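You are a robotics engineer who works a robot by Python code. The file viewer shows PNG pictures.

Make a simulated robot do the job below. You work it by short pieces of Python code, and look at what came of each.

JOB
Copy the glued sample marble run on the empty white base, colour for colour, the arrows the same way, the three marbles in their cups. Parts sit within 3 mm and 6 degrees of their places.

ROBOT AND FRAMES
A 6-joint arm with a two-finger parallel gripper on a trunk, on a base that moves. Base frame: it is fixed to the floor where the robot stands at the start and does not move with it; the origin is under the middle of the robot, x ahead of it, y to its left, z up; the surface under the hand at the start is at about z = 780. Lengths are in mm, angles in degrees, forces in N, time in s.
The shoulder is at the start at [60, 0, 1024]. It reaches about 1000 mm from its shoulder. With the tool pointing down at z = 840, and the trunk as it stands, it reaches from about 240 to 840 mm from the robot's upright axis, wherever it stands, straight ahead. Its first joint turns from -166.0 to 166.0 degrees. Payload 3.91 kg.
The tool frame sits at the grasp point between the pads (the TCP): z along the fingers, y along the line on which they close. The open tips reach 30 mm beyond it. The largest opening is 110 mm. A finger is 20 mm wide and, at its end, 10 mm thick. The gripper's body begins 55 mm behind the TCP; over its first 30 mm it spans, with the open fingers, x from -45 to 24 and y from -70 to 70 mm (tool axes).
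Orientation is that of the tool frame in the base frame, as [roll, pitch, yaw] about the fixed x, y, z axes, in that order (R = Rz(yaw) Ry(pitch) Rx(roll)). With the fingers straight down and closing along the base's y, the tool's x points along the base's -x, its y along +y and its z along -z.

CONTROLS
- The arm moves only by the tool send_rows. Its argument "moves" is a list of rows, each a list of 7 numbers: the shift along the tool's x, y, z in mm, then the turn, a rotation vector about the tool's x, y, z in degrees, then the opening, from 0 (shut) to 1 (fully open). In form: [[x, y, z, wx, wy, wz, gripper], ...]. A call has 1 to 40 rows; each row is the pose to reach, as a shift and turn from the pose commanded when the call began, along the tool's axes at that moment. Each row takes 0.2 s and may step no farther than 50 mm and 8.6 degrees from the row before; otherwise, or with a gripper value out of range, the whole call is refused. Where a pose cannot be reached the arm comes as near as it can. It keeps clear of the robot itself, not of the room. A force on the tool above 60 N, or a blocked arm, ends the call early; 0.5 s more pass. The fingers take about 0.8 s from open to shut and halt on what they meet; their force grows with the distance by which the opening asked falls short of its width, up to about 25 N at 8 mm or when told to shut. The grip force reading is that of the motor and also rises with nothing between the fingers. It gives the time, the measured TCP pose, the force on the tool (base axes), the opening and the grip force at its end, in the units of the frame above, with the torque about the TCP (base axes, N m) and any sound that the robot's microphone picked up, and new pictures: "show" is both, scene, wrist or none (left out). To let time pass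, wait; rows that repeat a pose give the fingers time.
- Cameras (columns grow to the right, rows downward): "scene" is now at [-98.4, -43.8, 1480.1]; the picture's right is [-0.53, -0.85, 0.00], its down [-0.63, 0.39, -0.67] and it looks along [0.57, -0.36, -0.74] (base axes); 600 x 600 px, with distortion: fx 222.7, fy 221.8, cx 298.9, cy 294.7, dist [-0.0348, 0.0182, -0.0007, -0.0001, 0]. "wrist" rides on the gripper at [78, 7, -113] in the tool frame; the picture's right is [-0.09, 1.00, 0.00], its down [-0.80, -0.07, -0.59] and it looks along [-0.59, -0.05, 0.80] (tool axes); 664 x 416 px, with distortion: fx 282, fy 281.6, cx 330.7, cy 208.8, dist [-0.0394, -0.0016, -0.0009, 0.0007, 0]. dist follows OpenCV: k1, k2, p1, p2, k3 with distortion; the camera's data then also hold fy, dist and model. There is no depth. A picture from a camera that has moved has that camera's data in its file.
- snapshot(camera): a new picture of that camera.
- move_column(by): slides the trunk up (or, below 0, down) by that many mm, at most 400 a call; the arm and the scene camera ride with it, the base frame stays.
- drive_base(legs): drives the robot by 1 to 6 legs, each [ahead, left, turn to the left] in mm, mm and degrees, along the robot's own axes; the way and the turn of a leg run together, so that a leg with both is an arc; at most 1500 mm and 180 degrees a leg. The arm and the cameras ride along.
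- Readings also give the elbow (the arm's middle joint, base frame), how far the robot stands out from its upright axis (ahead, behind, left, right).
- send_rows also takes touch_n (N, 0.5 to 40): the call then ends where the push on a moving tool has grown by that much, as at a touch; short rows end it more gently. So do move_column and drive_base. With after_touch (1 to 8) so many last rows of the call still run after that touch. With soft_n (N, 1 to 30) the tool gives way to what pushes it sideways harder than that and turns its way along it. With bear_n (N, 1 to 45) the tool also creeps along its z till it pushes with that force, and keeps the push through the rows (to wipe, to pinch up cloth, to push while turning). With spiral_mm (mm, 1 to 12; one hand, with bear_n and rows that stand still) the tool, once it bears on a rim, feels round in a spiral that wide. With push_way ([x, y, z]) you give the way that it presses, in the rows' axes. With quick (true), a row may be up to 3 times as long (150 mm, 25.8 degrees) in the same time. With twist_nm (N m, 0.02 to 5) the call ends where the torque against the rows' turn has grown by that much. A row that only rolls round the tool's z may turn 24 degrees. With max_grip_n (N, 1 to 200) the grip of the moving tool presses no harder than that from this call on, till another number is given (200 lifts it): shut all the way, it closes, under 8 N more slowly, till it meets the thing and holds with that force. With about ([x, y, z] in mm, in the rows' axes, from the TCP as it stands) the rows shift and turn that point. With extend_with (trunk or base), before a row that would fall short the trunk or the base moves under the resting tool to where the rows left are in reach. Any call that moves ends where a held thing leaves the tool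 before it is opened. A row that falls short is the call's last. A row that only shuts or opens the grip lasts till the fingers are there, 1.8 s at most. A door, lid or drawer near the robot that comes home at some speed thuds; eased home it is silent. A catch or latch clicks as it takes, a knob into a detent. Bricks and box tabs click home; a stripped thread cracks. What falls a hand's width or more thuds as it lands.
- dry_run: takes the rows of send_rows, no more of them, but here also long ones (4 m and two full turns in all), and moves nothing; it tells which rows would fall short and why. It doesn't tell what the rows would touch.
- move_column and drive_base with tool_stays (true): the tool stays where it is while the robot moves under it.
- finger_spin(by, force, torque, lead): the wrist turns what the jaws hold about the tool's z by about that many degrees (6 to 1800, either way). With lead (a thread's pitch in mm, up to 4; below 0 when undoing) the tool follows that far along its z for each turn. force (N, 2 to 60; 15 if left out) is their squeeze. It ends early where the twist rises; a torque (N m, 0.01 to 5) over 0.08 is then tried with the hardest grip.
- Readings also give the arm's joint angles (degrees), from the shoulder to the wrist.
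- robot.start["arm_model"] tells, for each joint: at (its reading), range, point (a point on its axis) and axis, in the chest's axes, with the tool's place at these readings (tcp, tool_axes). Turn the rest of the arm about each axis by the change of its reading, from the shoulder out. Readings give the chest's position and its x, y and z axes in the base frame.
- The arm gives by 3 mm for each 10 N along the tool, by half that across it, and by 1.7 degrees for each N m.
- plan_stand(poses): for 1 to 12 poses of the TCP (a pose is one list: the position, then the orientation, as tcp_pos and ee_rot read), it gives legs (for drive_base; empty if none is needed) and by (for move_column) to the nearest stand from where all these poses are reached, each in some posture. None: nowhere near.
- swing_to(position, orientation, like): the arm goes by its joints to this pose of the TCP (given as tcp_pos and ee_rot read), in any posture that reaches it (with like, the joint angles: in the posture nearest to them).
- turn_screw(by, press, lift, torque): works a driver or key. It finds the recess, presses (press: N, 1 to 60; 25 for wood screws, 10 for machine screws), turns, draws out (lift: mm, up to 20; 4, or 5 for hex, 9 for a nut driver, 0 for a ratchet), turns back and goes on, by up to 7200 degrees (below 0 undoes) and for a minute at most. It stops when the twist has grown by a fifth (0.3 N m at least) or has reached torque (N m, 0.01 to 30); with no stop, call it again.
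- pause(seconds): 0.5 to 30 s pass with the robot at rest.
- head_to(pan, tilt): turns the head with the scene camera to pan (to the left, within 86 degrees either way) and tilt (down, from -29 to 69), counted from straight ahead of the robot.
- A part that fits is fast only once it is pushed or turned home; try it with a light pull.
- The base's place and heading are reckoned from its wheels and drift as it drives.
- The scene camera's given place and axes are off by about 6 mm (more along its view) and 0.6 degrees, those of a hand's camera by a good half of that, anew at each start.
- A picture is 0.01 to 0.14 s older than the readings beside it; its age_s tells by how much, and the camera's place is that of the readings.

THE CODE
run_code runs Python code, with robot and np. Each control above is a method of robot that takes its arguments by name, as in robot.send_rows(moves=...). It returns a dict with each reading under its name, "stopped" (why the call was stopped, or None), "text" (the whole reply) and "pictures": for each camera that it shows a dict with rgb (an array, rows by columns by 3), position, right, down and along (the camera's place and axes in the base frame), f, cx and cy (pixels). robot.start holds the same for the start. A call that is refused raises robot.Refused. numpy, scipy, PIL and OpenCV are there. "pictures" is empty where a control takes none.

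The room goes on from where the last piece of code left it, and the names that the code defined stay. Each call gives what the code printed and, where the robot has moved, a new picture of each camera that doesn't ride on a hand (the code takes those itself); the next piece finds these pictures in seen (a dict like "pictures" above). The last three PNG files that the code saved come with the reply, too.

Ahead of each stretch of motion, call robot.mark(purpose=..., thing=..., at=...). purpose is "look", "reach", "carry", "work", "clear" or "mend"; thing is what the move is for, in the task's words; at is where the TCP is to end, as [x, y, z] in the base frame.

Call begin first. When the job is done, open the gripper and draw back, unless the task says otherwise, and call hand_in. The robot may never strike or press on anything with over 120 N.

Request:
begin()

```text
The code runs in /workdir/runs/start0.
t: 0.0
tcp_pos: [508.2, -35.2, 1073.1]
ee_rot: [-179.9, 0.1, -180.0]
wrist_force: [-0.7, 0.5, 0.1]
moment: [-0.04, -0.01, 0.03]
opening: 110.0
finger_force: 0.0
joint angles: [-4.0, 22.4, 0.0, 86.2, 0.0, 71.4, 4.0]
elbow: [179.7, 7.2, 1439.9]
trunk travel left (down, up): [-439.0, 101.0]
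robot x, y, heading: [-1.1, 3.2, 0.0]
stands out: [553.0, 280.0, 280.0, 280.0]
chest position: [0.1, -0.2, 1024.5]
chest axes: [[1.0, 0.0, -0.0008], [0.0, 1.0, 0.0], [0.0008, 0.0, 1.0]]
head pan, tilt: [-31.9, 47.8]
at 0 s; pictures: scene
```

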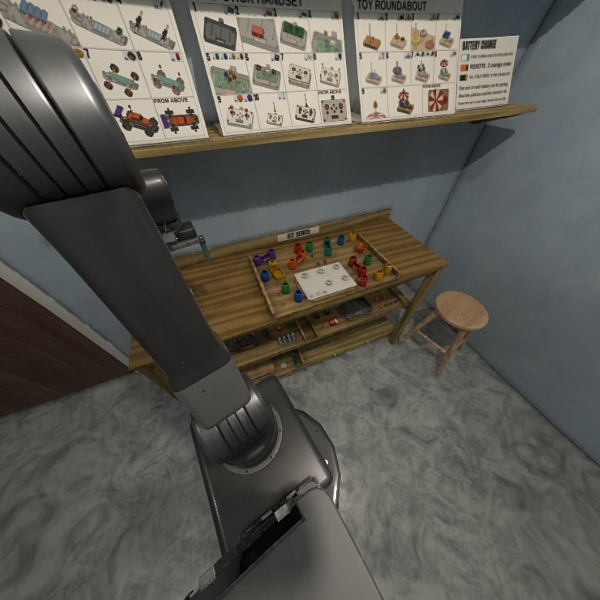

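```python
from PIL import Image
import cv2, json
print({k:(v if k not in('pictures','text') else None) for k,v in robot.start.items()})
s=robot.snapshot(camera='scene'); w=robot.snapshot(camera='wrist')
print(s.keys())
ps=s['pictures']['scene']; pw=w['pictures']['wrist']
print({k:v for k,v in ps.items() if k!='rgb'}); print({k:v for k,v in pw.items() if k!='rgb'})
Image.fromarray(ps['rgb']).crop((230,200,430,340)).resize((1400,980),Image.BICUBIC).save('a.png')
Image.fromarray(pw['rgb']).resize((1328,832),Image.BICUBIC).save('b.png')
```

```text
{'stopped': None, 'text': None, 't': 0.0, 'tcp_pos': [508.2, -35.2, 1073.1], 'ee_rot': [-179.9, 0.1, -180.0], 'wrist_force': [-0.7, 0.5, 0.1], 'moment': [-0.04, -0.01, 0.03], 'opening': 110.0, 'finger_force': 0.0, 'joint angles': [-4.0, 22.4, 0.0, 86.2, 0.0, 71.4, 4.0], 'elbow': [179.7, 7.2, 1439.9], 'trunk travel left (down, up)': [-439.0, 101.0], 'robot x, y, heading': [-1.1, 3.2, 0.0], 'stands out': [553.0, 280.0, 280.0, 280.0], 'chest position': [0.1, -0.2, 1024.5], 'chest axes': [[1.0, 0.0, -0.0008], [0.0, 1.0, 0.0], [0.0008, 0.0, 1.0]], 'head pan, tilt': [-31.9, 47.8], 'pictures': None, 'arm_model': {'at': [-3.96, 22.45, 0.0, 86.16, 0.0, 71.39, 3.96], 'range': [[-164.0, 164.0], [-84.0, 118.0], [0.0, 0.0], [2.0, 152.0], [-164.0, 164.0], [-115.0, 115.0], [-172.0, 172.0]], 'point': [[59.3, 0.0, -179.8], [59.1, 0.0, 0.2], [108.2, 3.4, 119.4], [176.5, 8.2, 416.8], [269.6, 14.6, 332.7], [505.6, -34.3, 254.8], [505.7, -34.3, 184.8]], 'axis': [[0.0008, 0.0, -1.0], [-0.069, 0.9976, -0.0001], [0.0, 0.0, 0.0], [-0.069, 0.9976, -0.0001], [0.9458, 0.0654, -0.3182], [-0.0691, 0.9976, -0.0001], [0.0009, -0.0001, -1.0]], 'slides': [False, False, False, False, False, False, False], 'tcp': [505.8, -34.3, 49.8], 'tool_axes': [[-1.0, 0.0, -0.0009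], [0.0, 1.0, -0.0001], [0.0009, -0.0001, -1.0]]}}
dict_keys(['stopped', 'text', 'taken', 'pictures'])
{'position': array([ -98.4,  -43.8, 1480.1]), 'right': array([-5.290e-01, -8.486e-01,  4.000e-04]), 'down': array([-0.6289,  0.3917, -0.6716]), 'along': array([ 0.5697, -0.3555, -0.741 ]), 'f': 222.7, 'cx': 298.9, 'cy': 294.7, 'fy': 221.8, 'dist': array([-0.0348,  0.0182, -0.0007, -0.0001,  0.    ]), 'model': 'radial', 'age_s': 0.096}
{'position': array([ 428.1,  -28. , 1185.9]), 'right': array([8.770e-02, 9.961e-01, 9.000e-04]), 'down': array([ 0.8008, -0.071 ,  0.5947]), 'along': array([ 0.5925, -0.0515, -0.804 ]), 'f': 282.0, 'cx': 330.7, 'cy': 208.8, 'fy': 281.6, 'dist': array([-0.0394, -0.0016, -0.0009,  0.0007,  0.    ]), 'model': 'radial', 'age_s': 0.111}
at 0 s; pictures: a.png, b.png
```

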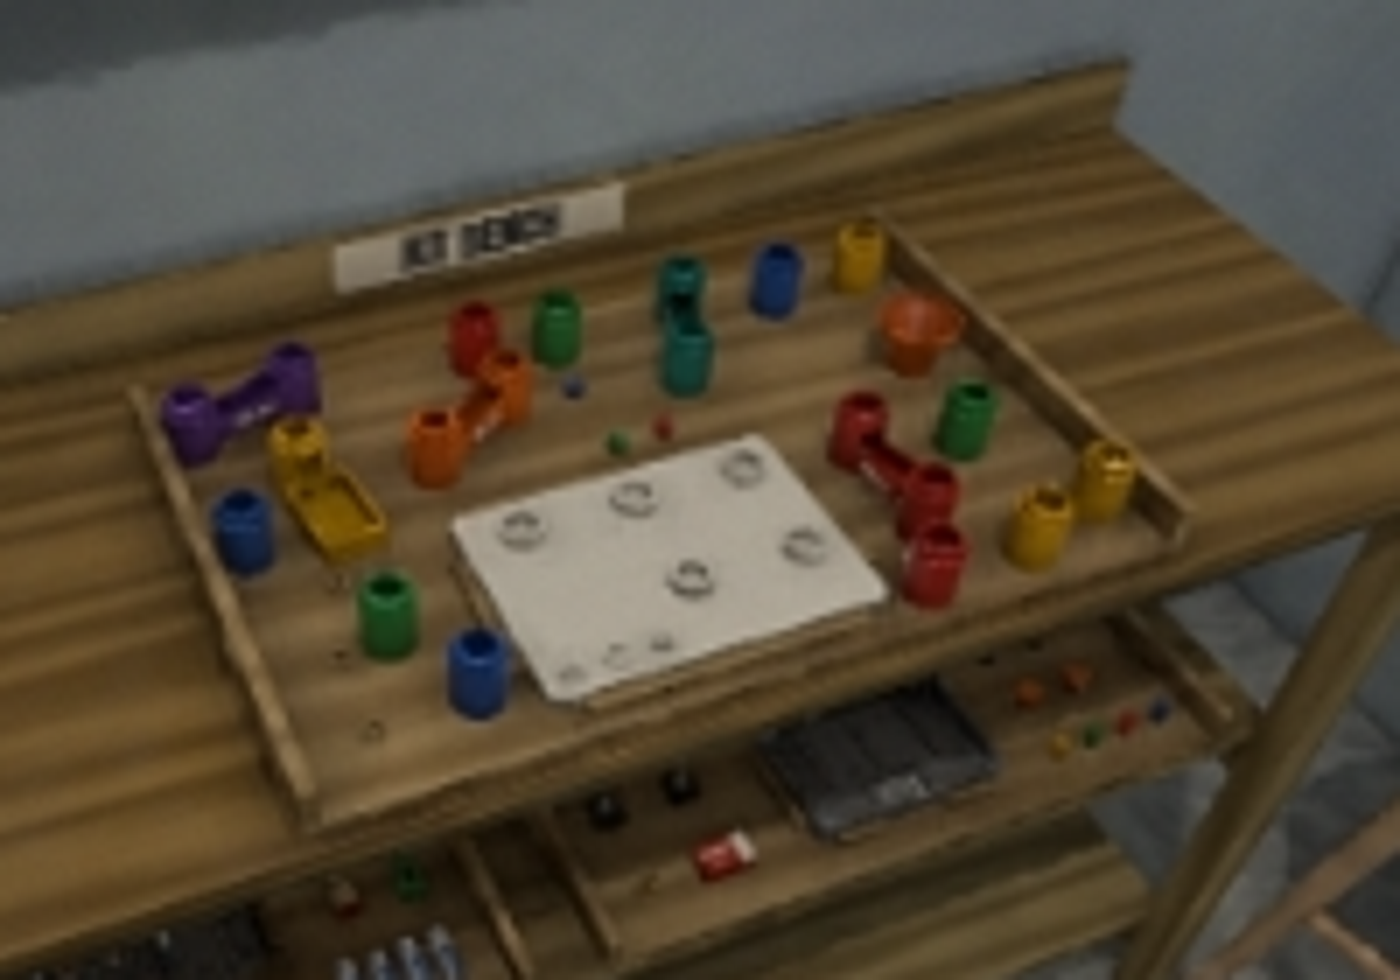

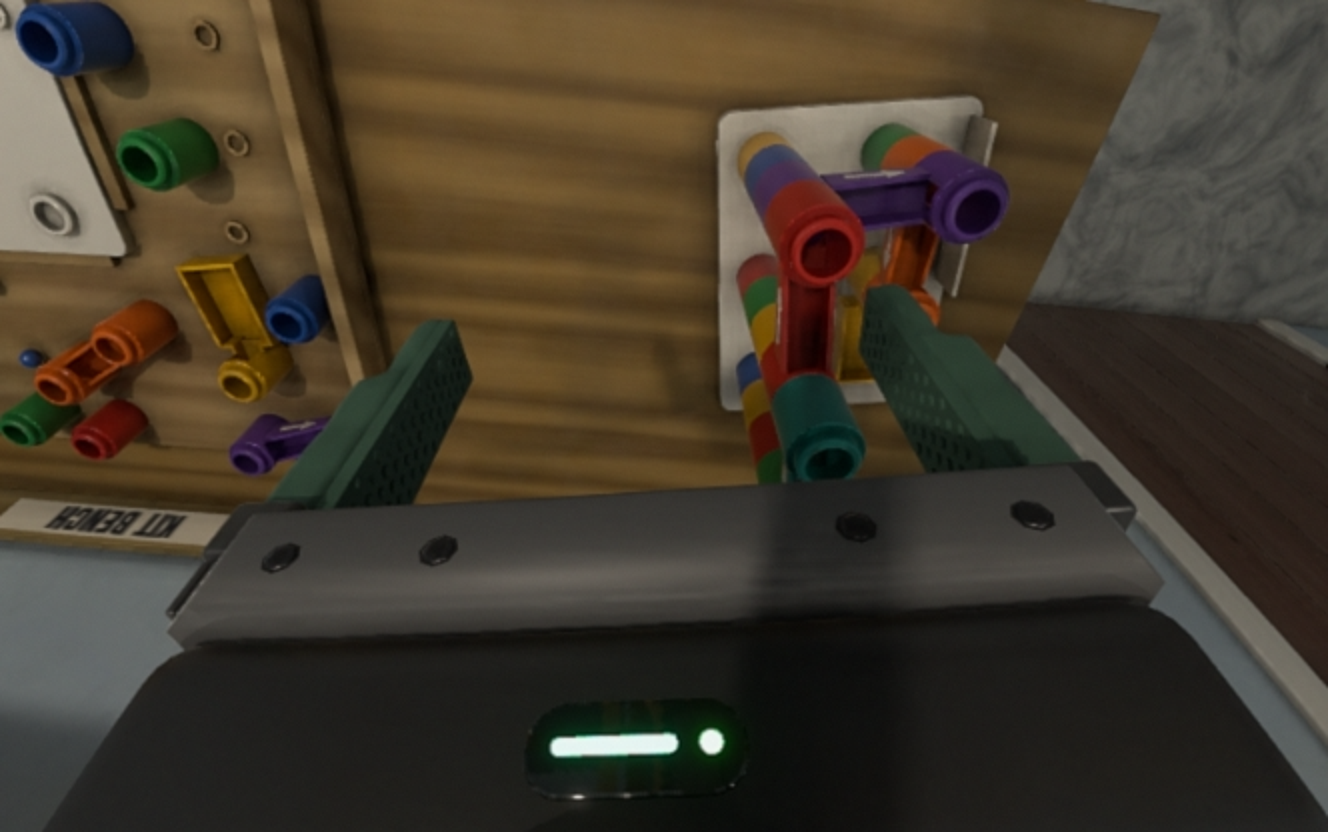

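```python
from scipy.spatial.transform import Rotation as Rot
from scipy.optimize import least_squares
np.set_printoptions(precision=1,suppress=True,linewidth=160)
def Kof(p): return np.array([[p['f'],0,p['cx']],[0,p.get('fy',p['f']),p['cy']],[0,0,1.]])
def Rc(p):
    M=np.array([p['right'],p['down'],p['along']],float).T
    U,_,V=np.linalg.svd(M); return U@V
def ray(p,u,v):
    q=cv2.undistortPointsIter(np.array([[[u,v]]],float),Kof(p),np.array(p['dist'],float),None,None,(3,50,1e-9))[0,0]
    d=Rc(p)@np.array([q[0],q[1],1.]); return d/np.linalg.norm(d)
def onz(p,u,v,z):
    d=ray(p,u,v); o=np.array(p['position'],float); return o+d*(z-o[2])/d[2]
def proj(p,X):
    X=np.atleast_2d(np.array(X,float)); Y=(X-np.array(p['position']))@Rc(p)
    return cv2.projectPoints(Y,np.zeros(3),np.zeros(3),Kof(p),np.array(p['dist'],float))[0][:,0]
def tri(obs):
    A=np.zeros((3,3));b=np.zeros(3)
    for p,u,v in obs:
        d=ray(p,u,v);P=np.eye(3)-np.outer(d,d);A+=P;b+=P@np.array(p['position'])
    X=np.linalg.solve(A,b); return X,[np.round(proj(p,X)[0]-[u,v],1) for p,u,v in obs]
def crop(p,box,sc,name):
    im=Image.fromarray(p['rgb']).crop(box); im=im.resize((int(im.width*sc),int(im.height*sc)),Image.BICUBIC); im.save(name); return im
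S0,W0=ps,pw
def A(u,v): return (230+(u+.5)/7-.5,200+(v+.5)/7-.5)
for n,(u,v) in dict(baseFL=(455,522),baseFR=(758,435),baseNR=(887,592),baseNL=(555,700),s1=(522,528),s2=(633,497),s3=(742,467),s4=(690,578),s5=(805,546),c1=(572,672),c2=(617,657),c3=(662,642),trayNL=(310,820),trayNR=(1185,540),trayFL=(135,395),trayFR=(880,220),tabNR=(1399,490),tabFR=(1115,130)).items():
    print(n,onz(S0,*A(u,v),790))
for n,(u,v) in dict(sNR=(720,113),sNL=(982,97),sFR=(722,410),tabNL=(1158,14),baseFL=(128,255),s1=(52,213)).items():
    print(n,onz(W0,u/2,v/2,790))
print(tri([(S0,*A(522,528)),(W0,26,106.5)]))
print(tri([(S0,*A(478,643)),(W0,21,18.5)]))
print(tri([(S0,*A(388,585)),(W0,72,81)]))
print(tri([(S0,*A(241,503)),(W0,144,161)]))
crop(S0,(0,0,600,200),2.6,'a.png')
crop(W0,(340,30,540,260),5,'b.png')
```

```text
baseFL [ 550.6 -425.4  790. ]
baseFR [ 516.1 -649.6  790. ]
baseNR [ 352.4 -621.5  790. ]
baseNL [ 387.7 -395.3  790. ]
s1 [ 522.7 -459.4  790. ]
s2 [ 509.2 -538.4  790. ]
s3 [ 495.2 -618.9  790. ]
s4 [ 427.7 -524.1  790. ]
s5 [ 412.2 -604.9  790. ]
c1 [ 400.8 -416.1  790. ]
c2 [ 396.5 -445.9  790. ]
c3 [ 392.3 -476.2  790. ]
trayNL [ 385.8 -232.7  790. ]
trayNR [ 285.8 -819.2  790. ]
trayFL [ 785.6 -301.5  790. ]
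trayFR [ 679.2 -906.8  790. ]
tabNR [ 242.8 -982.1  790. ]
tabFR [  681.2 -1183.    790. ]
sNR [485.6   4.2 790. ]
sNL [488.7 168.4 790. ]
sFR [716.3  -0.4 790. ]
tabNL [449.1 266.2 790. ]
baseFL [ 534.4 -437.3  790. ]
s1 [ 497.7 -477.1  790. ]
(array([ 491.9, -438.7,  824. ]), [array([-0.,  0.]), array([-0.1,  0.1])])
(array([ 400.7, -350.2,  851.9]), [array([-0.1,  0.2]), array([-0.5,  0.4])])
(array([ 467.6, -331. ,  850.4]), [array([-0.1,  0.2]), array([-0.6,  0.5])])
(array([ 573.2, -289.8,  853.2]), [array([-0. ,  0.1]), array([-0.2,  0.2])])
at 0 s; pictures: a.png, b.png
```

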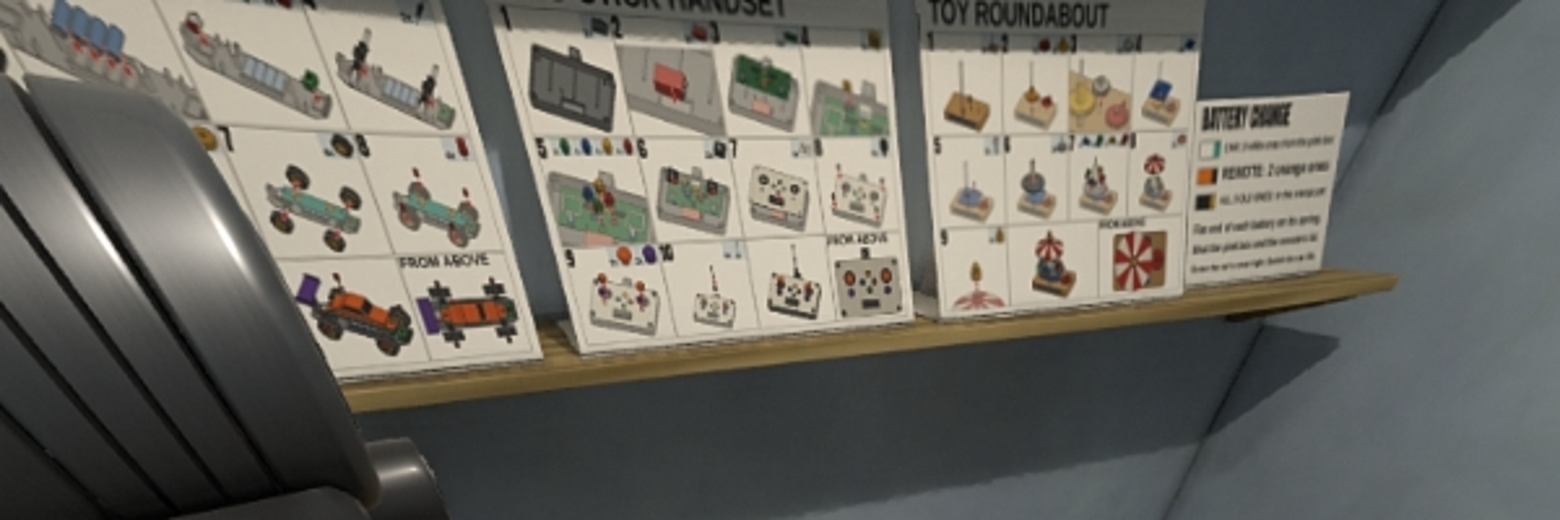

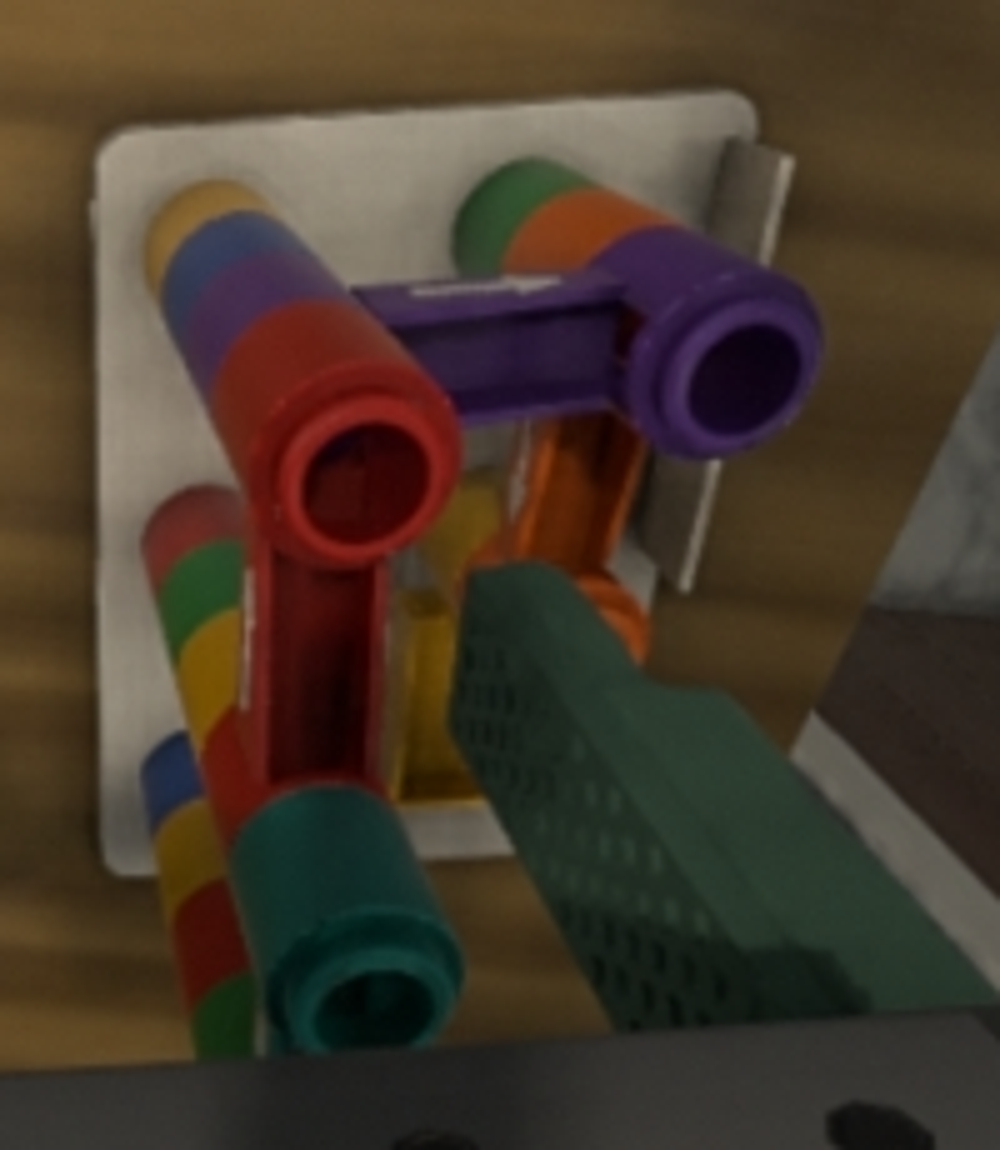

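```python
from scipy.spatial.transform import Slerp
def Rd(psi): return (Rot.from_euler('z',psi+180,degrees=True)*Rot.from_euler('x',180,degrees=True))
def Rr(r): return Rot.from_euler('xyz',r['ee_rot'],degrees=True)
class St: pass
st=St(); st.r=robot.start; st.p=np.array(robot.start['tcp_pos'],float); st.R=Rr(robot.start); st.g=1.0
LOG=[]; PICS={}
def brief(r):
    print('t',r.get('t'),'tcp',r['tcp_pos'],'rot',r['ee_rot'],'F',r['wrist_force'],'M',r['moment'],'open',r['opening'],'gf',r['finger_force'],'stop',r['stopped'])
    ex=[l for l in r['text'].split('\n') if not l.startswith(('t:','tcp_pos','ee_rot','wrist_force','moment','opening','finger_force','elbow','trunk','robot x','stands','chest','head'))]
    print('   ',' | '.join(ex))
def sync(r):
    st.r=r; st.p=np.array(r['tcp_pos'],float); st.R=Rr(r)
def rows_from(poses):
    out=[]
    for p,R,g in poses:
        d=st.R.inv().apply(np.array(p)-st.p); w=(st.R.inv()*R).as_rotvec(degrees=True)
        out.append([float(x) for x in (*d,*w,np.clip(g,0,1))])
    return out
def path(way,vmax=42,wmax=7.5,round_=25,gspan=(0,1),g=None,ease=True):
    """way: list of (pos,R); smooth rows through them, corners rounded"""
    P=[st.p]+[np.array(w[0],float) for w in way]; Rs=[st.R]+[w[1] for w in way]
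    pts=[];rot=[]
    for i in range(len(P)-1):
        L=max(np.linalg.norm(P[i+1]-P[i]),(Rs[i].inv()*Rs[i+1]).magnitude()*180/np.pi*vmax/wmax)
        n=max(int(L),1); sl=Slerp([0,1],Rot.concatenate([Rs[i],Rs[i+1]]))
        for k in range(n): pts.append(P[i]+(P[i+1]-P[i])*k/n); rot.append(sl(k/n))
    pts.append(P[-1]); rot.append(Rs[-1]); pts=np.array(pts); N=len(pts)
    if round_>0 and len(way)>1:
        sm=pts.copy()
        for i in range(N):
            h=min(round_,i,N-1-i); sm[i]=pts[i-h:i+h+1].mean(0)
        pts=sm
    L=N-1
    n=max(1,int(np.ceil(L/vmax)))
    if ease and L>8:
        while True:
            v=np.minimum(np.minimum((np.arange(n)+1)/2.5,(n-np.arange(n))/3.0),1); 
            if L*v.max()/v.sum()<=vmax: break
            n+=1
    else: v=np.ones(n)
    s=np.cumsum(v)/v.sum(); g=st.g if g is None else g
    out=[]
    for x in s:
        i=int(round(x*L)); a=np.clip((x-gspan[0])/max(gspan[1]-gspan[0],1e-6),0,1)
        out.append((pts[i],rot[i],st.g+(g-st.g)*a))
    return out
def run(poses,quiet=False,**kw):
    rows=rows_from(poses)
    r=robot.send_rows(moves=rows,**kw); st.r=r; st.g=poses[-1][2]; LOG.append(r['text'])
    if r['stopped'] or any(k in kw for k in('bear_n','soft_n','spiral_mm')): sync(r)
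    else: st.p=np.array(poses[-1][0],float); st.R=poses[-1][1]
    if not quiet: brief(r)
    return r
def snap(name,cam='wrist',n=3):
    L=[robot.snapshot(camera=cam)['pictures'][cam] for _ in range(n)]
    p=dict(L[-1]); p['rgb']=np.mean([l['rgb'].astype(float) for l in L],0).round().astype(np.uint8)
    p['tcp']=np.array(st.r['tcp_pos'],float); p['R']=Rr(st.r); PICS[name]=p; return p
def show(p,name='b.png',sc=2,gam=0.8):
    im=(255*(p['rgb']/255.)**gam).astype(np.uint8); im=Image.fromarray(im); im.resize((int(im.width*sc),int(im.height*sc)),Image.BICUBIC).save(name)
W0['tcp']=st.p.copy(); W0['R']=st.R; PICS['w0']=W0
print(tri([(W0,411,124.5),(W0,411,124.5)]) if 0 else '')
for z in (980,1000,1020): print(z,onz(W0,411,126,z))
for z in (1030,1050,1070): print(z,onz(W0,414,231,z))
tgt=[545,-45,1190]
robot.mark(purpose='look',thing='sample marble run',at=tgt)
r=run(path([([512,-42,1140],Rd(0)),(tgt,Rd(0))],g=0.55,vmax=30))
W1=snap('w1'); show(W1)
```

```text
980 [508.2  25.5 980. ]
1000 [ 500.4   20.3 1000. ]
1020 [ 492.6   15.1 1020. ]
1030 [ 568.6   21.1 1030. ]
1050 [ 550.6   14.8 1050. ]
1070 [ 532.6    8.5 1070. ]
t 2.3 tcp [544.1, -45.0, 1189.0] rot [-179.9, 0.0, -180.0] F [-0.1, 0.1, 0.3] M [-0.02, 0.01, 0.01] open 60.9 gf 0.2 stop None
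    joint angles: [-2.3, 22.7, 0.0, 66.5, 0.0, 90.8, 2.2] | joints allow a turn about the tool's z of: [170.0, -170.0]
at 2 s; pictures: scene, b.png
```

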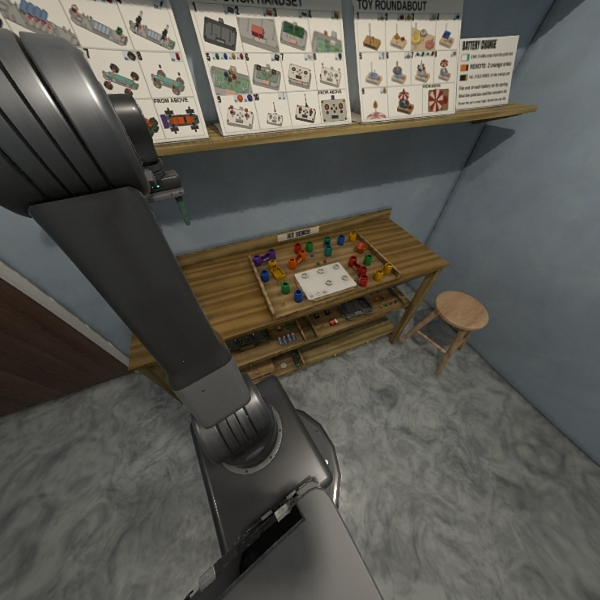

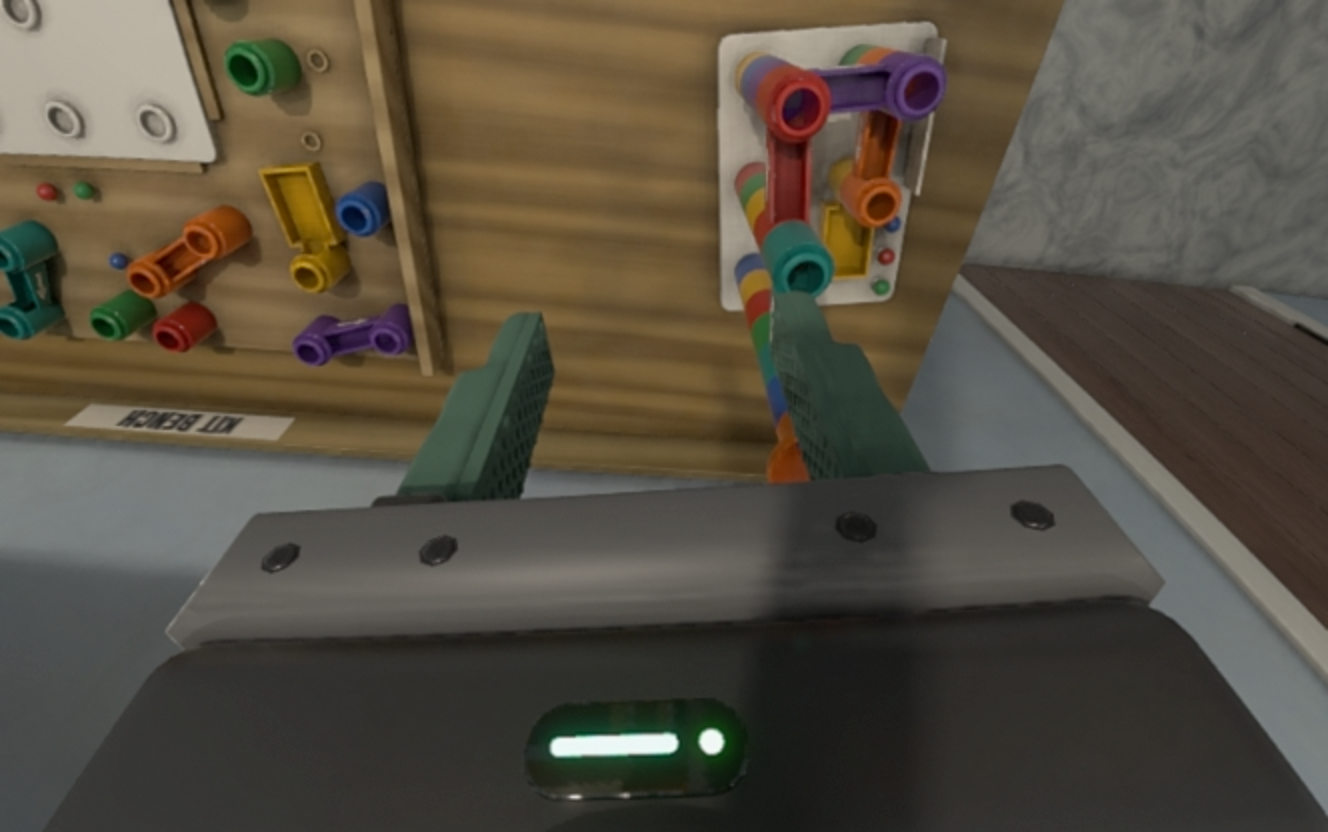

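```python
crop(W1,(345,0,495,250),4.5,'a.png')
for n,a,b in [('red top',(411.5,126),(401.5,53)),('teal top',(414,231),(402.5,137.5)),('purple top',(488.5,104.5),(460.5,43.5)),('green tube',(72,81),(122.5,35.5)),('blue tube',(144,161),(177.5,108.5)),('s1',(26,106.5),(78,61.5)),('marble blue',(16,179),(59.5,130.5))]:
    print(n,tri([(W0,*a),(W1,*b)]))
```

```text
red top (array([514.7,  31.1, 963. ]), [array([ 1. , -0.2]), array([-0.7,  0.2])])
teal top (array([ 594.4,   29.8, 1001.4]), [array([-0.3,  0. ]), array([ 0.2, -0. ])])
purple top (array([514.7, 109. , 925.6]), [array([-0.5,  0.2]), array([ 0.3, -0.2])])
green tube (array([ 469.9, -349. ,  829. ]), [array([0.1, 0.1]), array([-0.1, -0.1])])
blue tube (array([ 582.4, -306.3,  831.5]), [array([0., 0.]), array([-0., -0.])])
s1 (array([ 495.5, -458.4,  806.1]), [array([0.5, 0.4]), array([-0.4, -0.3])])
marble blue (array([ 605.2, -573.7,  799. ]), [array([-0.1, -0. ]), array([0.1, 0. ])])
at 2 s; pictures: a.png
```

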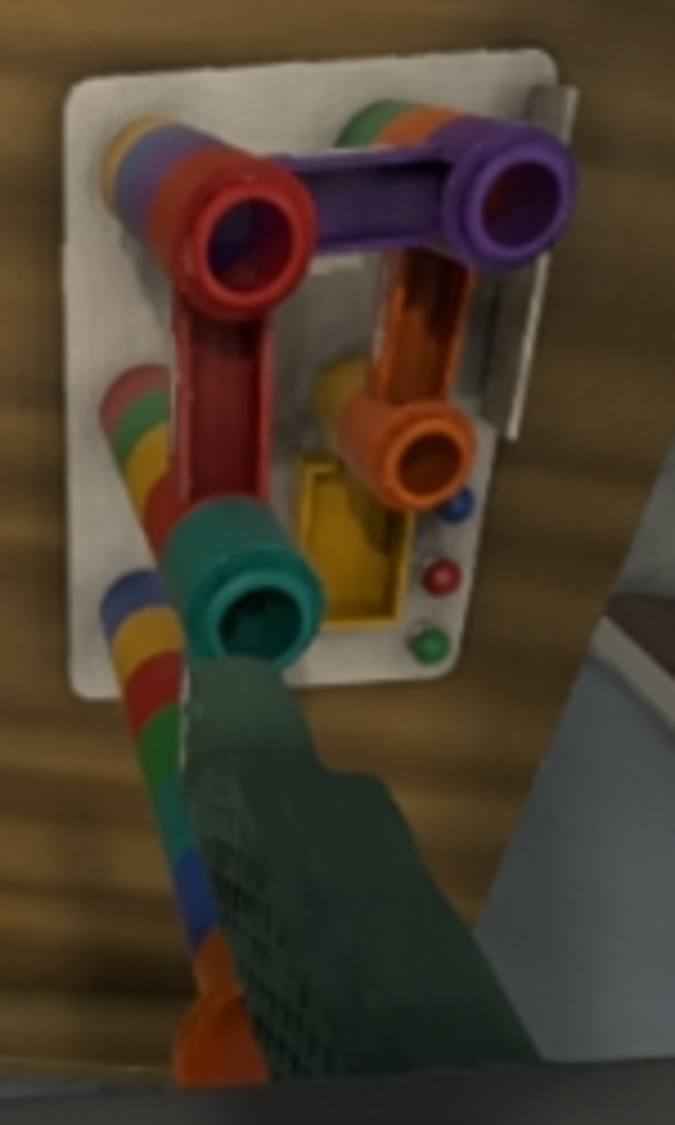

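```python
Rt=Rot.from_euler('x',32,degrees=True)*Rd(0)
print(Rt.apply([0,0,1]))
tgt=[600,-175,1050]
robot.mark(purpose='look',thing='arrows of the sample marble run',at=tgt)
r=run(path([([560,-140,1170],Rot.from_euler('x',14,degrees=True)*Rd(0)),(tgt,Rt)],vmax=35))
W2=snap('w2'); show(W2)
```

```text
[ 0.   0.5 -0.8]
t 5.1 tcp [568.7, -152.9, 1107.7] rot [156.0, 0.0, -179.8] F [-0.4, -0.1, -0.3] M [0.02, -0.01, 0.0] open 60.9 gf 0.1 stop stopped in row 8: the arm was blocked (hand on something outside); the commanded pose is now the measured one
    joint angles: [18.7, 34.9, 0.0, 60.7, 22.6, 92.4, -19.5] | joints allow a turn about the tool's z of: [190.0, -150.0] | the wrist leant on something, up to 40 N | hardest press of base, trunk or arm so far: 32 N | stops so far: 1 | stopped in row 8: the arm was blocked (hand on something outside); the commanded pose is now the measured one
at 5 s; hardest press of base, trunk or arm so far: 32 N; pictures: scene, b.png
```

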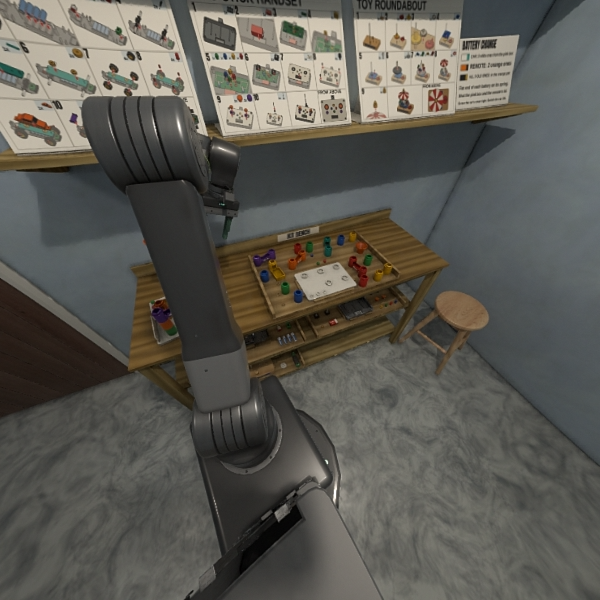

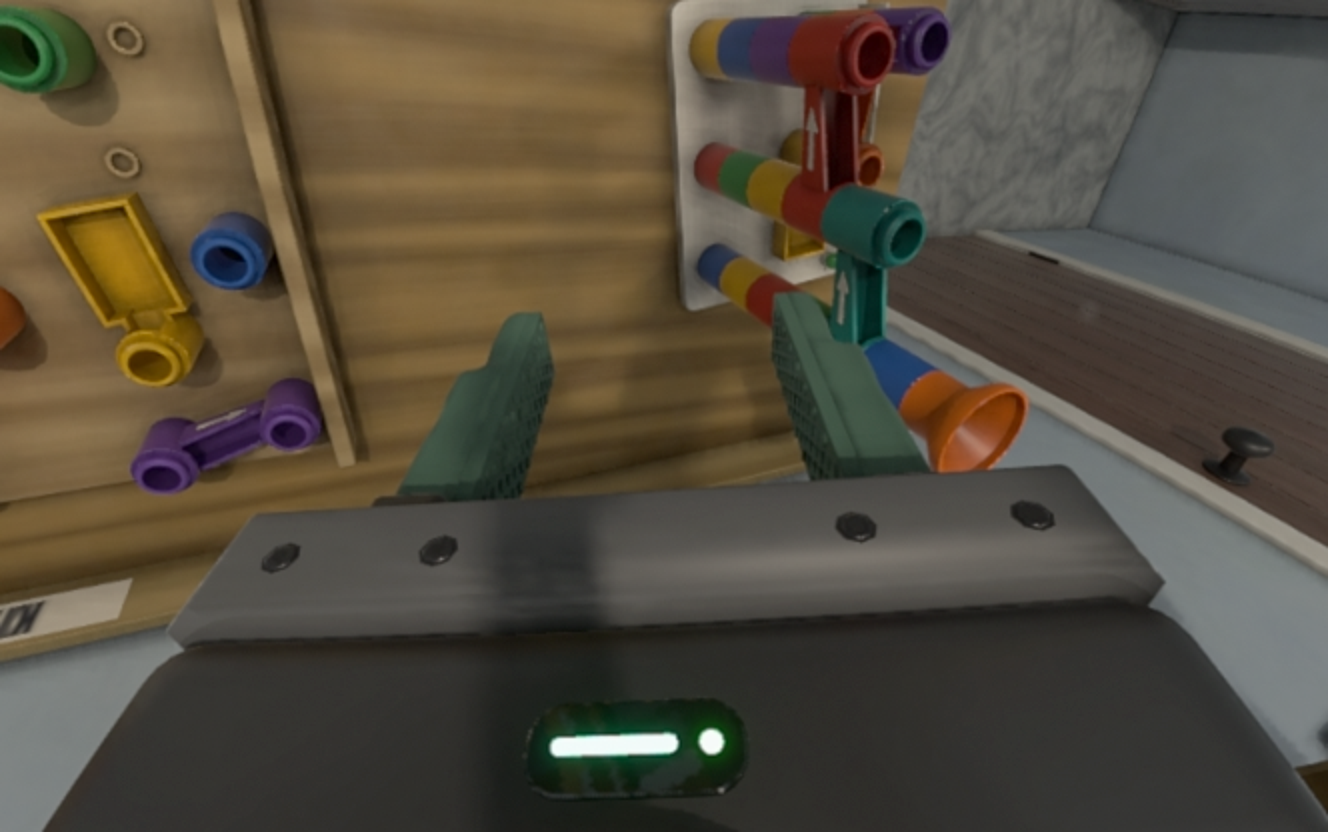

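```python
print(r['text'])
S1=snap('s1','scene')
crop(S1,(0,60,300,260),4.5,'a.png')
crop(S1,(400,60,600,220),5,'c.png')
crop(W2,(330,0,530,245),4.5,'b.png')
n=np.array([0.987,-0.163,0])
for uv in [(100,158),(300,135),(500,111)]:
    print(uv,[(z,round(float(onz(S1,*uv,z)@n))) for z in (1200,1230,1260,1290,1320)])
```

```text
t: 5.1
tcp_pos: [568.7, -152.9, 1107.7]
ee_rot: [156.0, 0.0, -179.8]
wrist_force: [-0.4, -0.1, -0.3]
moment: [0.02, -0.01, 0.0]
opening: 60.9
finger_force: 0.1
joint angles: [18.7, 34.9, 0.0, 60.7, 22.6, 92.4, -19.5]
elbow: [255.6, -66.4, 1403.9]
joints allow a turn about the tool's z of: [190.0, -150.0]
the wrist leant on something, up to 40 N
trunk travel left (down, up): [-439.0, 101.0]
robot x, y, heading: [-0.7, 3.0, 0.0]
stands out: [631.0, 280.0, 280.0, 292.0]
chest position: [2.0, 0.1, 1023.2]
chest axes: [[1.0, -0.0001, -0.0012], [0.0001, 1.0, 0.0006], [0.0012, -0.0006, 1.0]]
head pan, tilt: [-31.9, 47.8]
hardest press of base, trunk or arm so far: 32 N
stops so far: 1
stopped in row 8: the arm was blocked (hand on something outside); the commanded pose is now the measured one
(100, 158) [(1200, 1124), (1230, 994), (1260, 864), (1290, 734), (1320, 604)]
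(300, 135) [(1200, 1151), (1230, 1018), (1260, 886), (1290, 753), (1320, 620)]
(500, 111) [(1200, 1216), (1230, 1076), (1260, 936), (1290, 797), (1320, 657)]
at 5 s; hardest press of base, trunk or arm so far: 32 N; pictures: a.png, c.png, b.png
```

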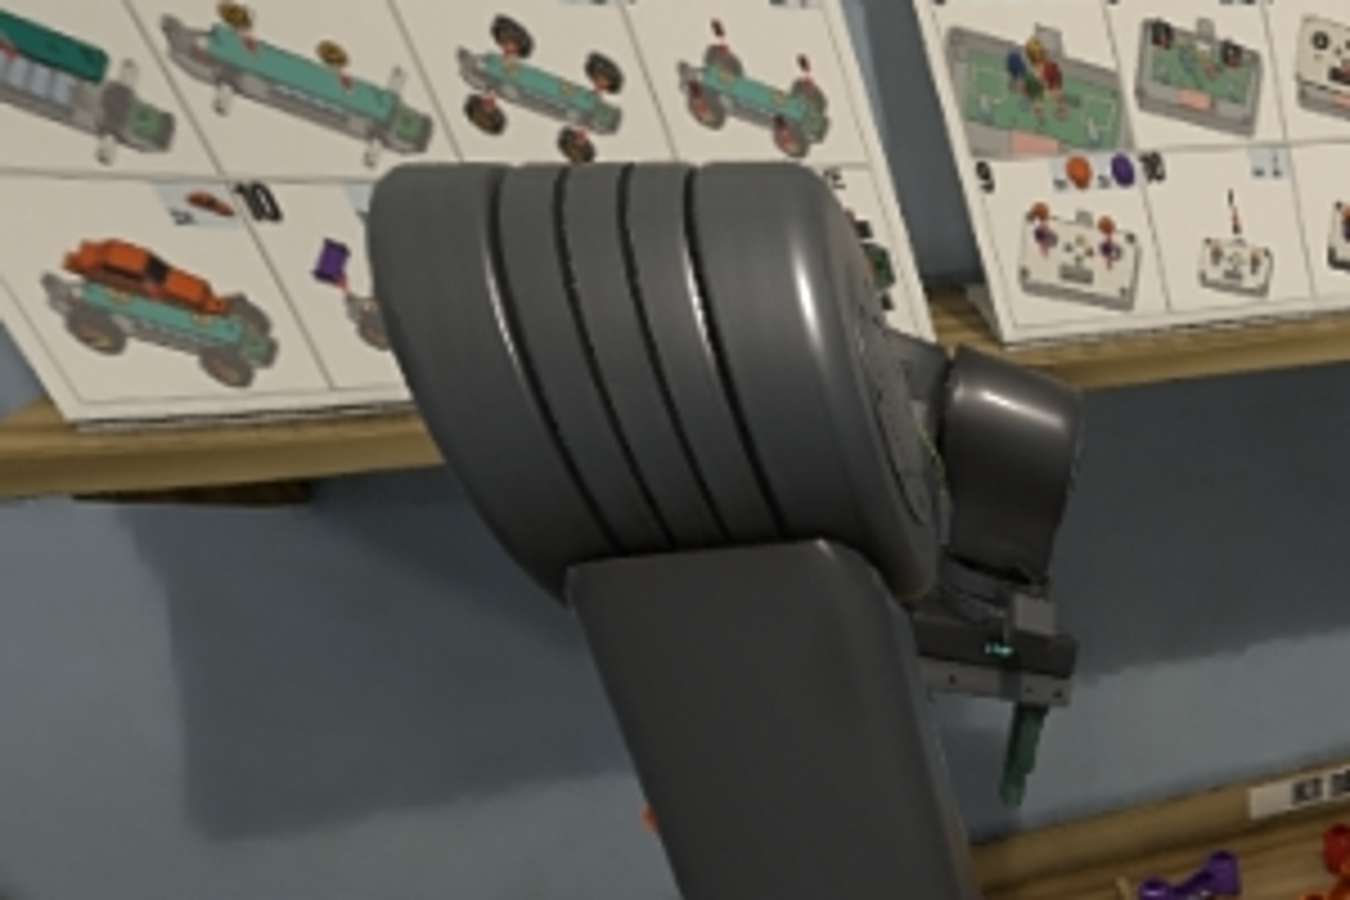

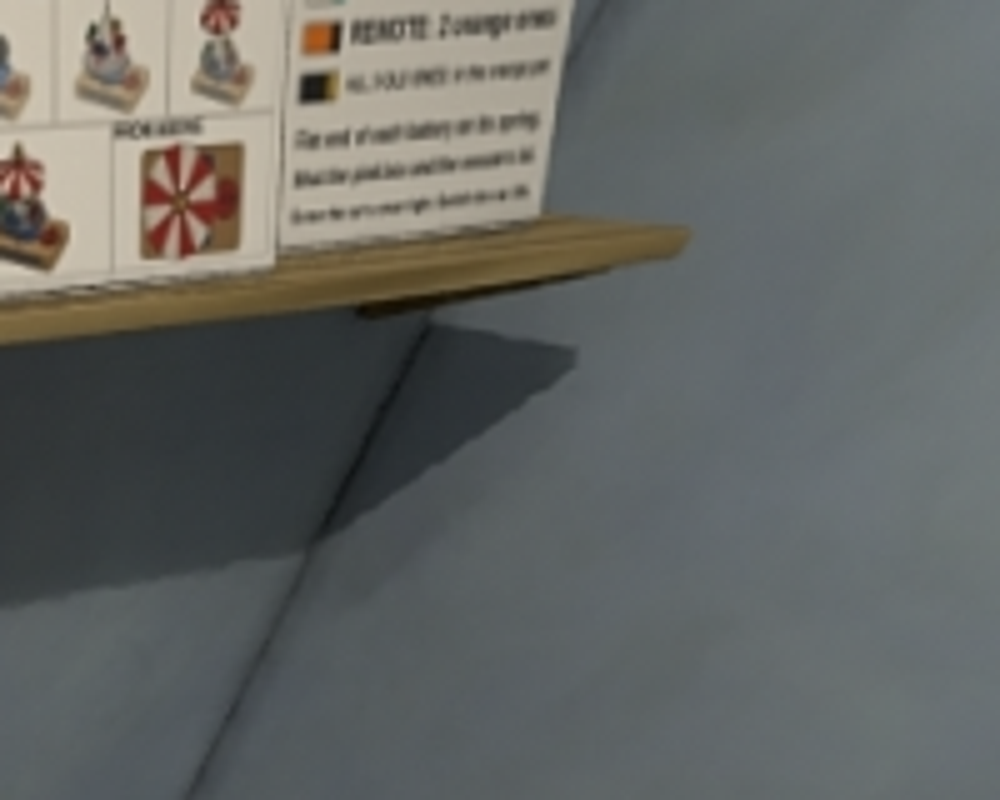

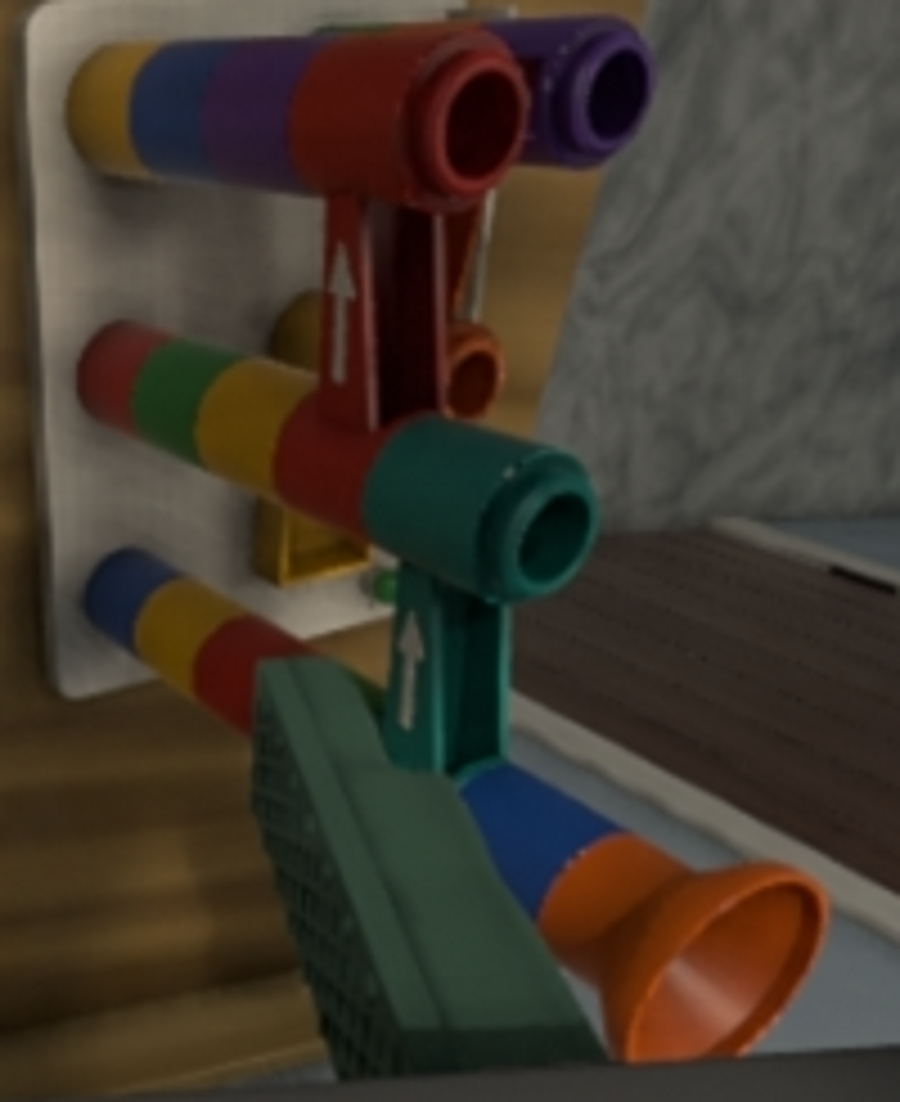

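```python
un=np.array([0.163,0.987,0])
rough=dict(purpleA=(190,395),purpleB=(293,352),fin=(298,432),blue1=(241,503),green1=(388,585),blue2=(478,643),orA=(435,418),orB=(505,360),red1=(474,313),green2=(556,301),tealF=(683,266),tealN=(688,325),blue3=(778,252),yel1=(862,230),funnel=(922,315),green3=(970,390),redA=(862,402),redB=(930,473),red2=(938,535),yel2=(1046,497),yel3=(1110,455))
for k,uv in rough.items():
    X=onz(S0,*A(*uv),832); print(k,X,round(X@n),round(X@un))
for uv,z in [((462,311),450),((437,373),0),((405,341),0),((395,343),0),((362,341),200)]:
    X=onz(S0,*uv,z); print(uv,X,round(X@n),round(X@un))
im=W0['rgb'][100:160,425:485].astype(float); im=(255*(im/im.max())**0.7).astype(np.uint8)
a=Image.fromarray(im).resize((720,720),Image.BICUBIC)
im=W1['rgb'][45:105,410:470].astype(float); im=(255*(im/im.max())**0.7).astype(np.uint8)
b=Image.fromarray(im).resize((720,720),Image.BICUBIC)
c=Image.new('RGB',(1440,720)); c.paste(a,(0,0)); c.paste(b,(720,0)); c.save('a.png')
```

```text
purpleA [ 712.2 -317.   832. ] 755 -197
purpleB [ 718.3 -397.3  832. ] 774 -275
fin [ 639.3 -360.4  832. ] 690 -252
blue1 [ 596.4 -298.5  832. ] 637 -197
green1 [ 485.  -340.3  832. ] 534 -257
blue2 [ 417.1 -360.6  832. ] 470 -288
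orA [ 604.5 -443.4  832. ] 669 -339
orB [ 633.4 -516.2  832. ] 709 -406
red1 [ 691.4 -527.   832. ] 768 -407
green2 [ 673.  -584.5  832. ] 759 -467
tealF [ 660.8 -688.5  832. ] 764 -572
tealN [ 599.9 -647.2  832. ] 698 -541
blue3 [ 638.5 -759.8  832. ] 754 -646
yel1 [ 628.4 -833.2  832. ] 756 -720
funnel [ 522.3 -796.   832. ] 645 -701
green3 [ 440.8 -764.1  832. ] 560 -682
redA [ 469.3 -693.4  832. ] 576 -608
redB [ 391.4 -682.   832. ] 498 -609
red2 [ 345.7 -646.2  832. ] 447 -581
yel2 [ 335.9 -728.2  832. ] 450 -664
yel3 [ 343.3 -793.6  832. ] 468 -727
(462, 311) [   70.4 -1289.5   450. ] 280 -1261
(437, 373) [  -80.8 -1173.2     0. ] 111 -1171
(405, 341) [  208.5 -1185.9     0. ] 399 -1136
(395, 343) [  237.5 -1107.8     0. ] 415 -1055
(362, 341) [ 318.6 -791.3  200. ] 443 -729
at 5 s; hardest press of base, trunk or arm so far: 32 N; pictures: a.png
```

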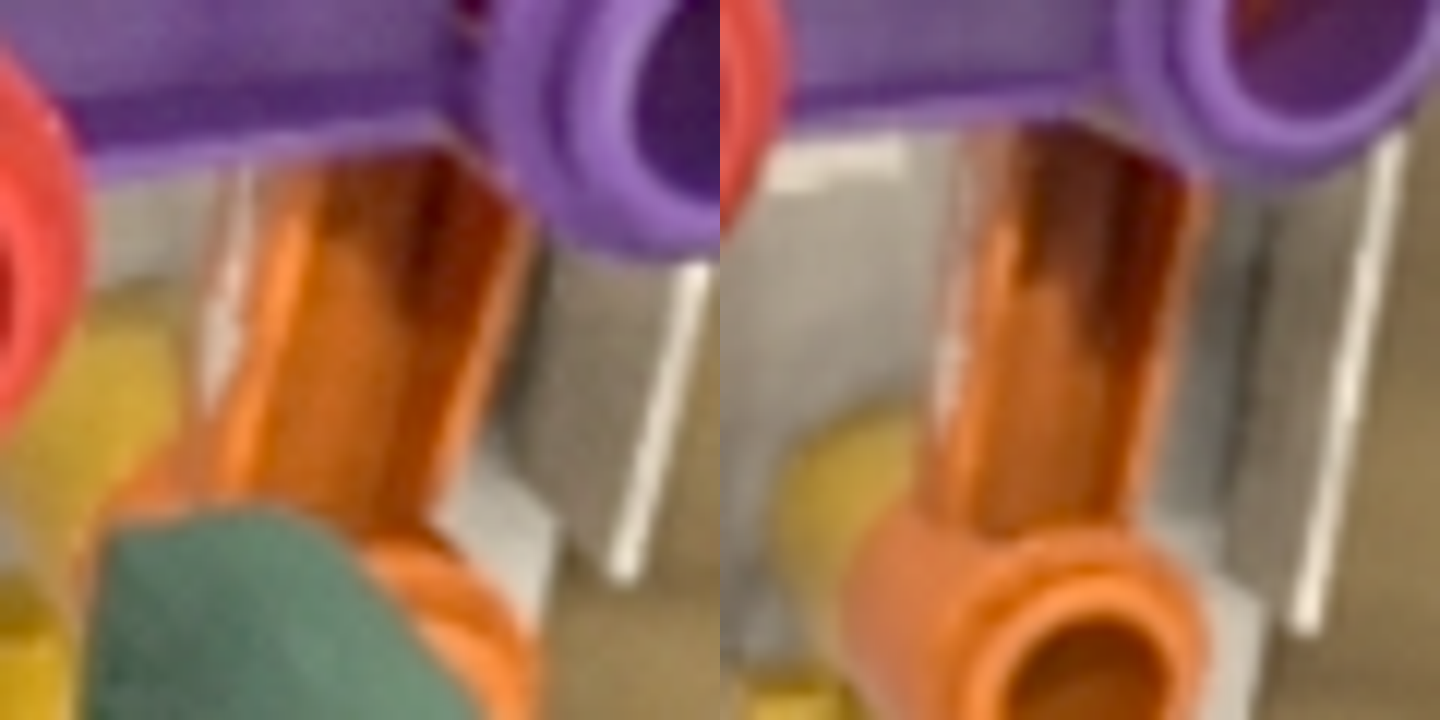

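```python
tgt=[455,-80,1130]
robot.mark(purpose='mend',thing='wrist back from the shelf',at=tgt)
r=run(path([([530,-140,1112],Rot.from_euler('x',20,degrees=True)*Rd(0)),(tgt,Rd(0))],vmax=30,g=0.6))
if not r['stopped']:
    goal=25*n-450*un; d=goal[:2]-np.array(r['robot x, y, heading'][:2]); th=-9.4
    c,s_=np.cos(np.radians(-th/2)),np.sin(np.radians(-th/2)); leg=[c*d[0]-s_*d[1],s_*d[0]+c*d[1],th]; print(leg)
    robot.mark(purpose='reach',thing='marble run parts in the tray',at=[float(x) for x in 480*n-530*un+[0,0,1130]])
    r=robot.drive_base(legs=[[float(x) for x in leg]]); sync(r); print(r['text'])
    W3=snap('w3'); show(W3)
```

```text
t 7.8 tcp [456.4, -80.5, 1131.0] rot [-180.0, 0.0, -180.0] F [0.2, -0.8, -0.4] M [-0.01, 0.0, 0.0] open 66.0 gf 0.1 stop None
    joint angles: [2.1, 13.9, 0.0, 87.2, 0.0, 78.9, -2.2] | joints allow a turn about the tool's z of: [170.0, -170.0] | hardest press of base, trunk or arm so far: 32 N | stops so far: 1
[np.float64(-10.425932419551877), np.float64(-453.80525689240636), -9.4]
t: 10.6
tcp_pos: [391.1, -604.8, 1130.6]
ee_rot: [179.9, 0.0, 170.8]
wrist_force: [-0.2, 0.5, 0.3]
moment: [0.03, 0.01, 0.0]
opening: 66.0
finger_force: 0.1
joint angles: [2.1, 13.9, 0.0, 87.2, 0.0, 78.8, -2.1]
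elbow: [67.3, -473.2, 1453.8]
trunk travel left (down, up): [-439.0, 101.0]
robot x, y, heading: [-46.9, -451.5, -9.4]
stands out: [502.0, 280.0, 280.0, 280.0]
chest position: [-44.4, -452.3, 1024.2]
chest axes: [[0.9868, -0.1617, -0.0006], [0.1617, 0.9868, -0.0004], [0.0006, 0.0003, 1.0]]
head pan, tilt: [-31.9, 47.8]
hardest press of base, trunk or arm so far: 32 N
stops so far: 1
at 11 s; hardest press of base, trunk or arm so far: 32 N; pictures: scene, b.png
```

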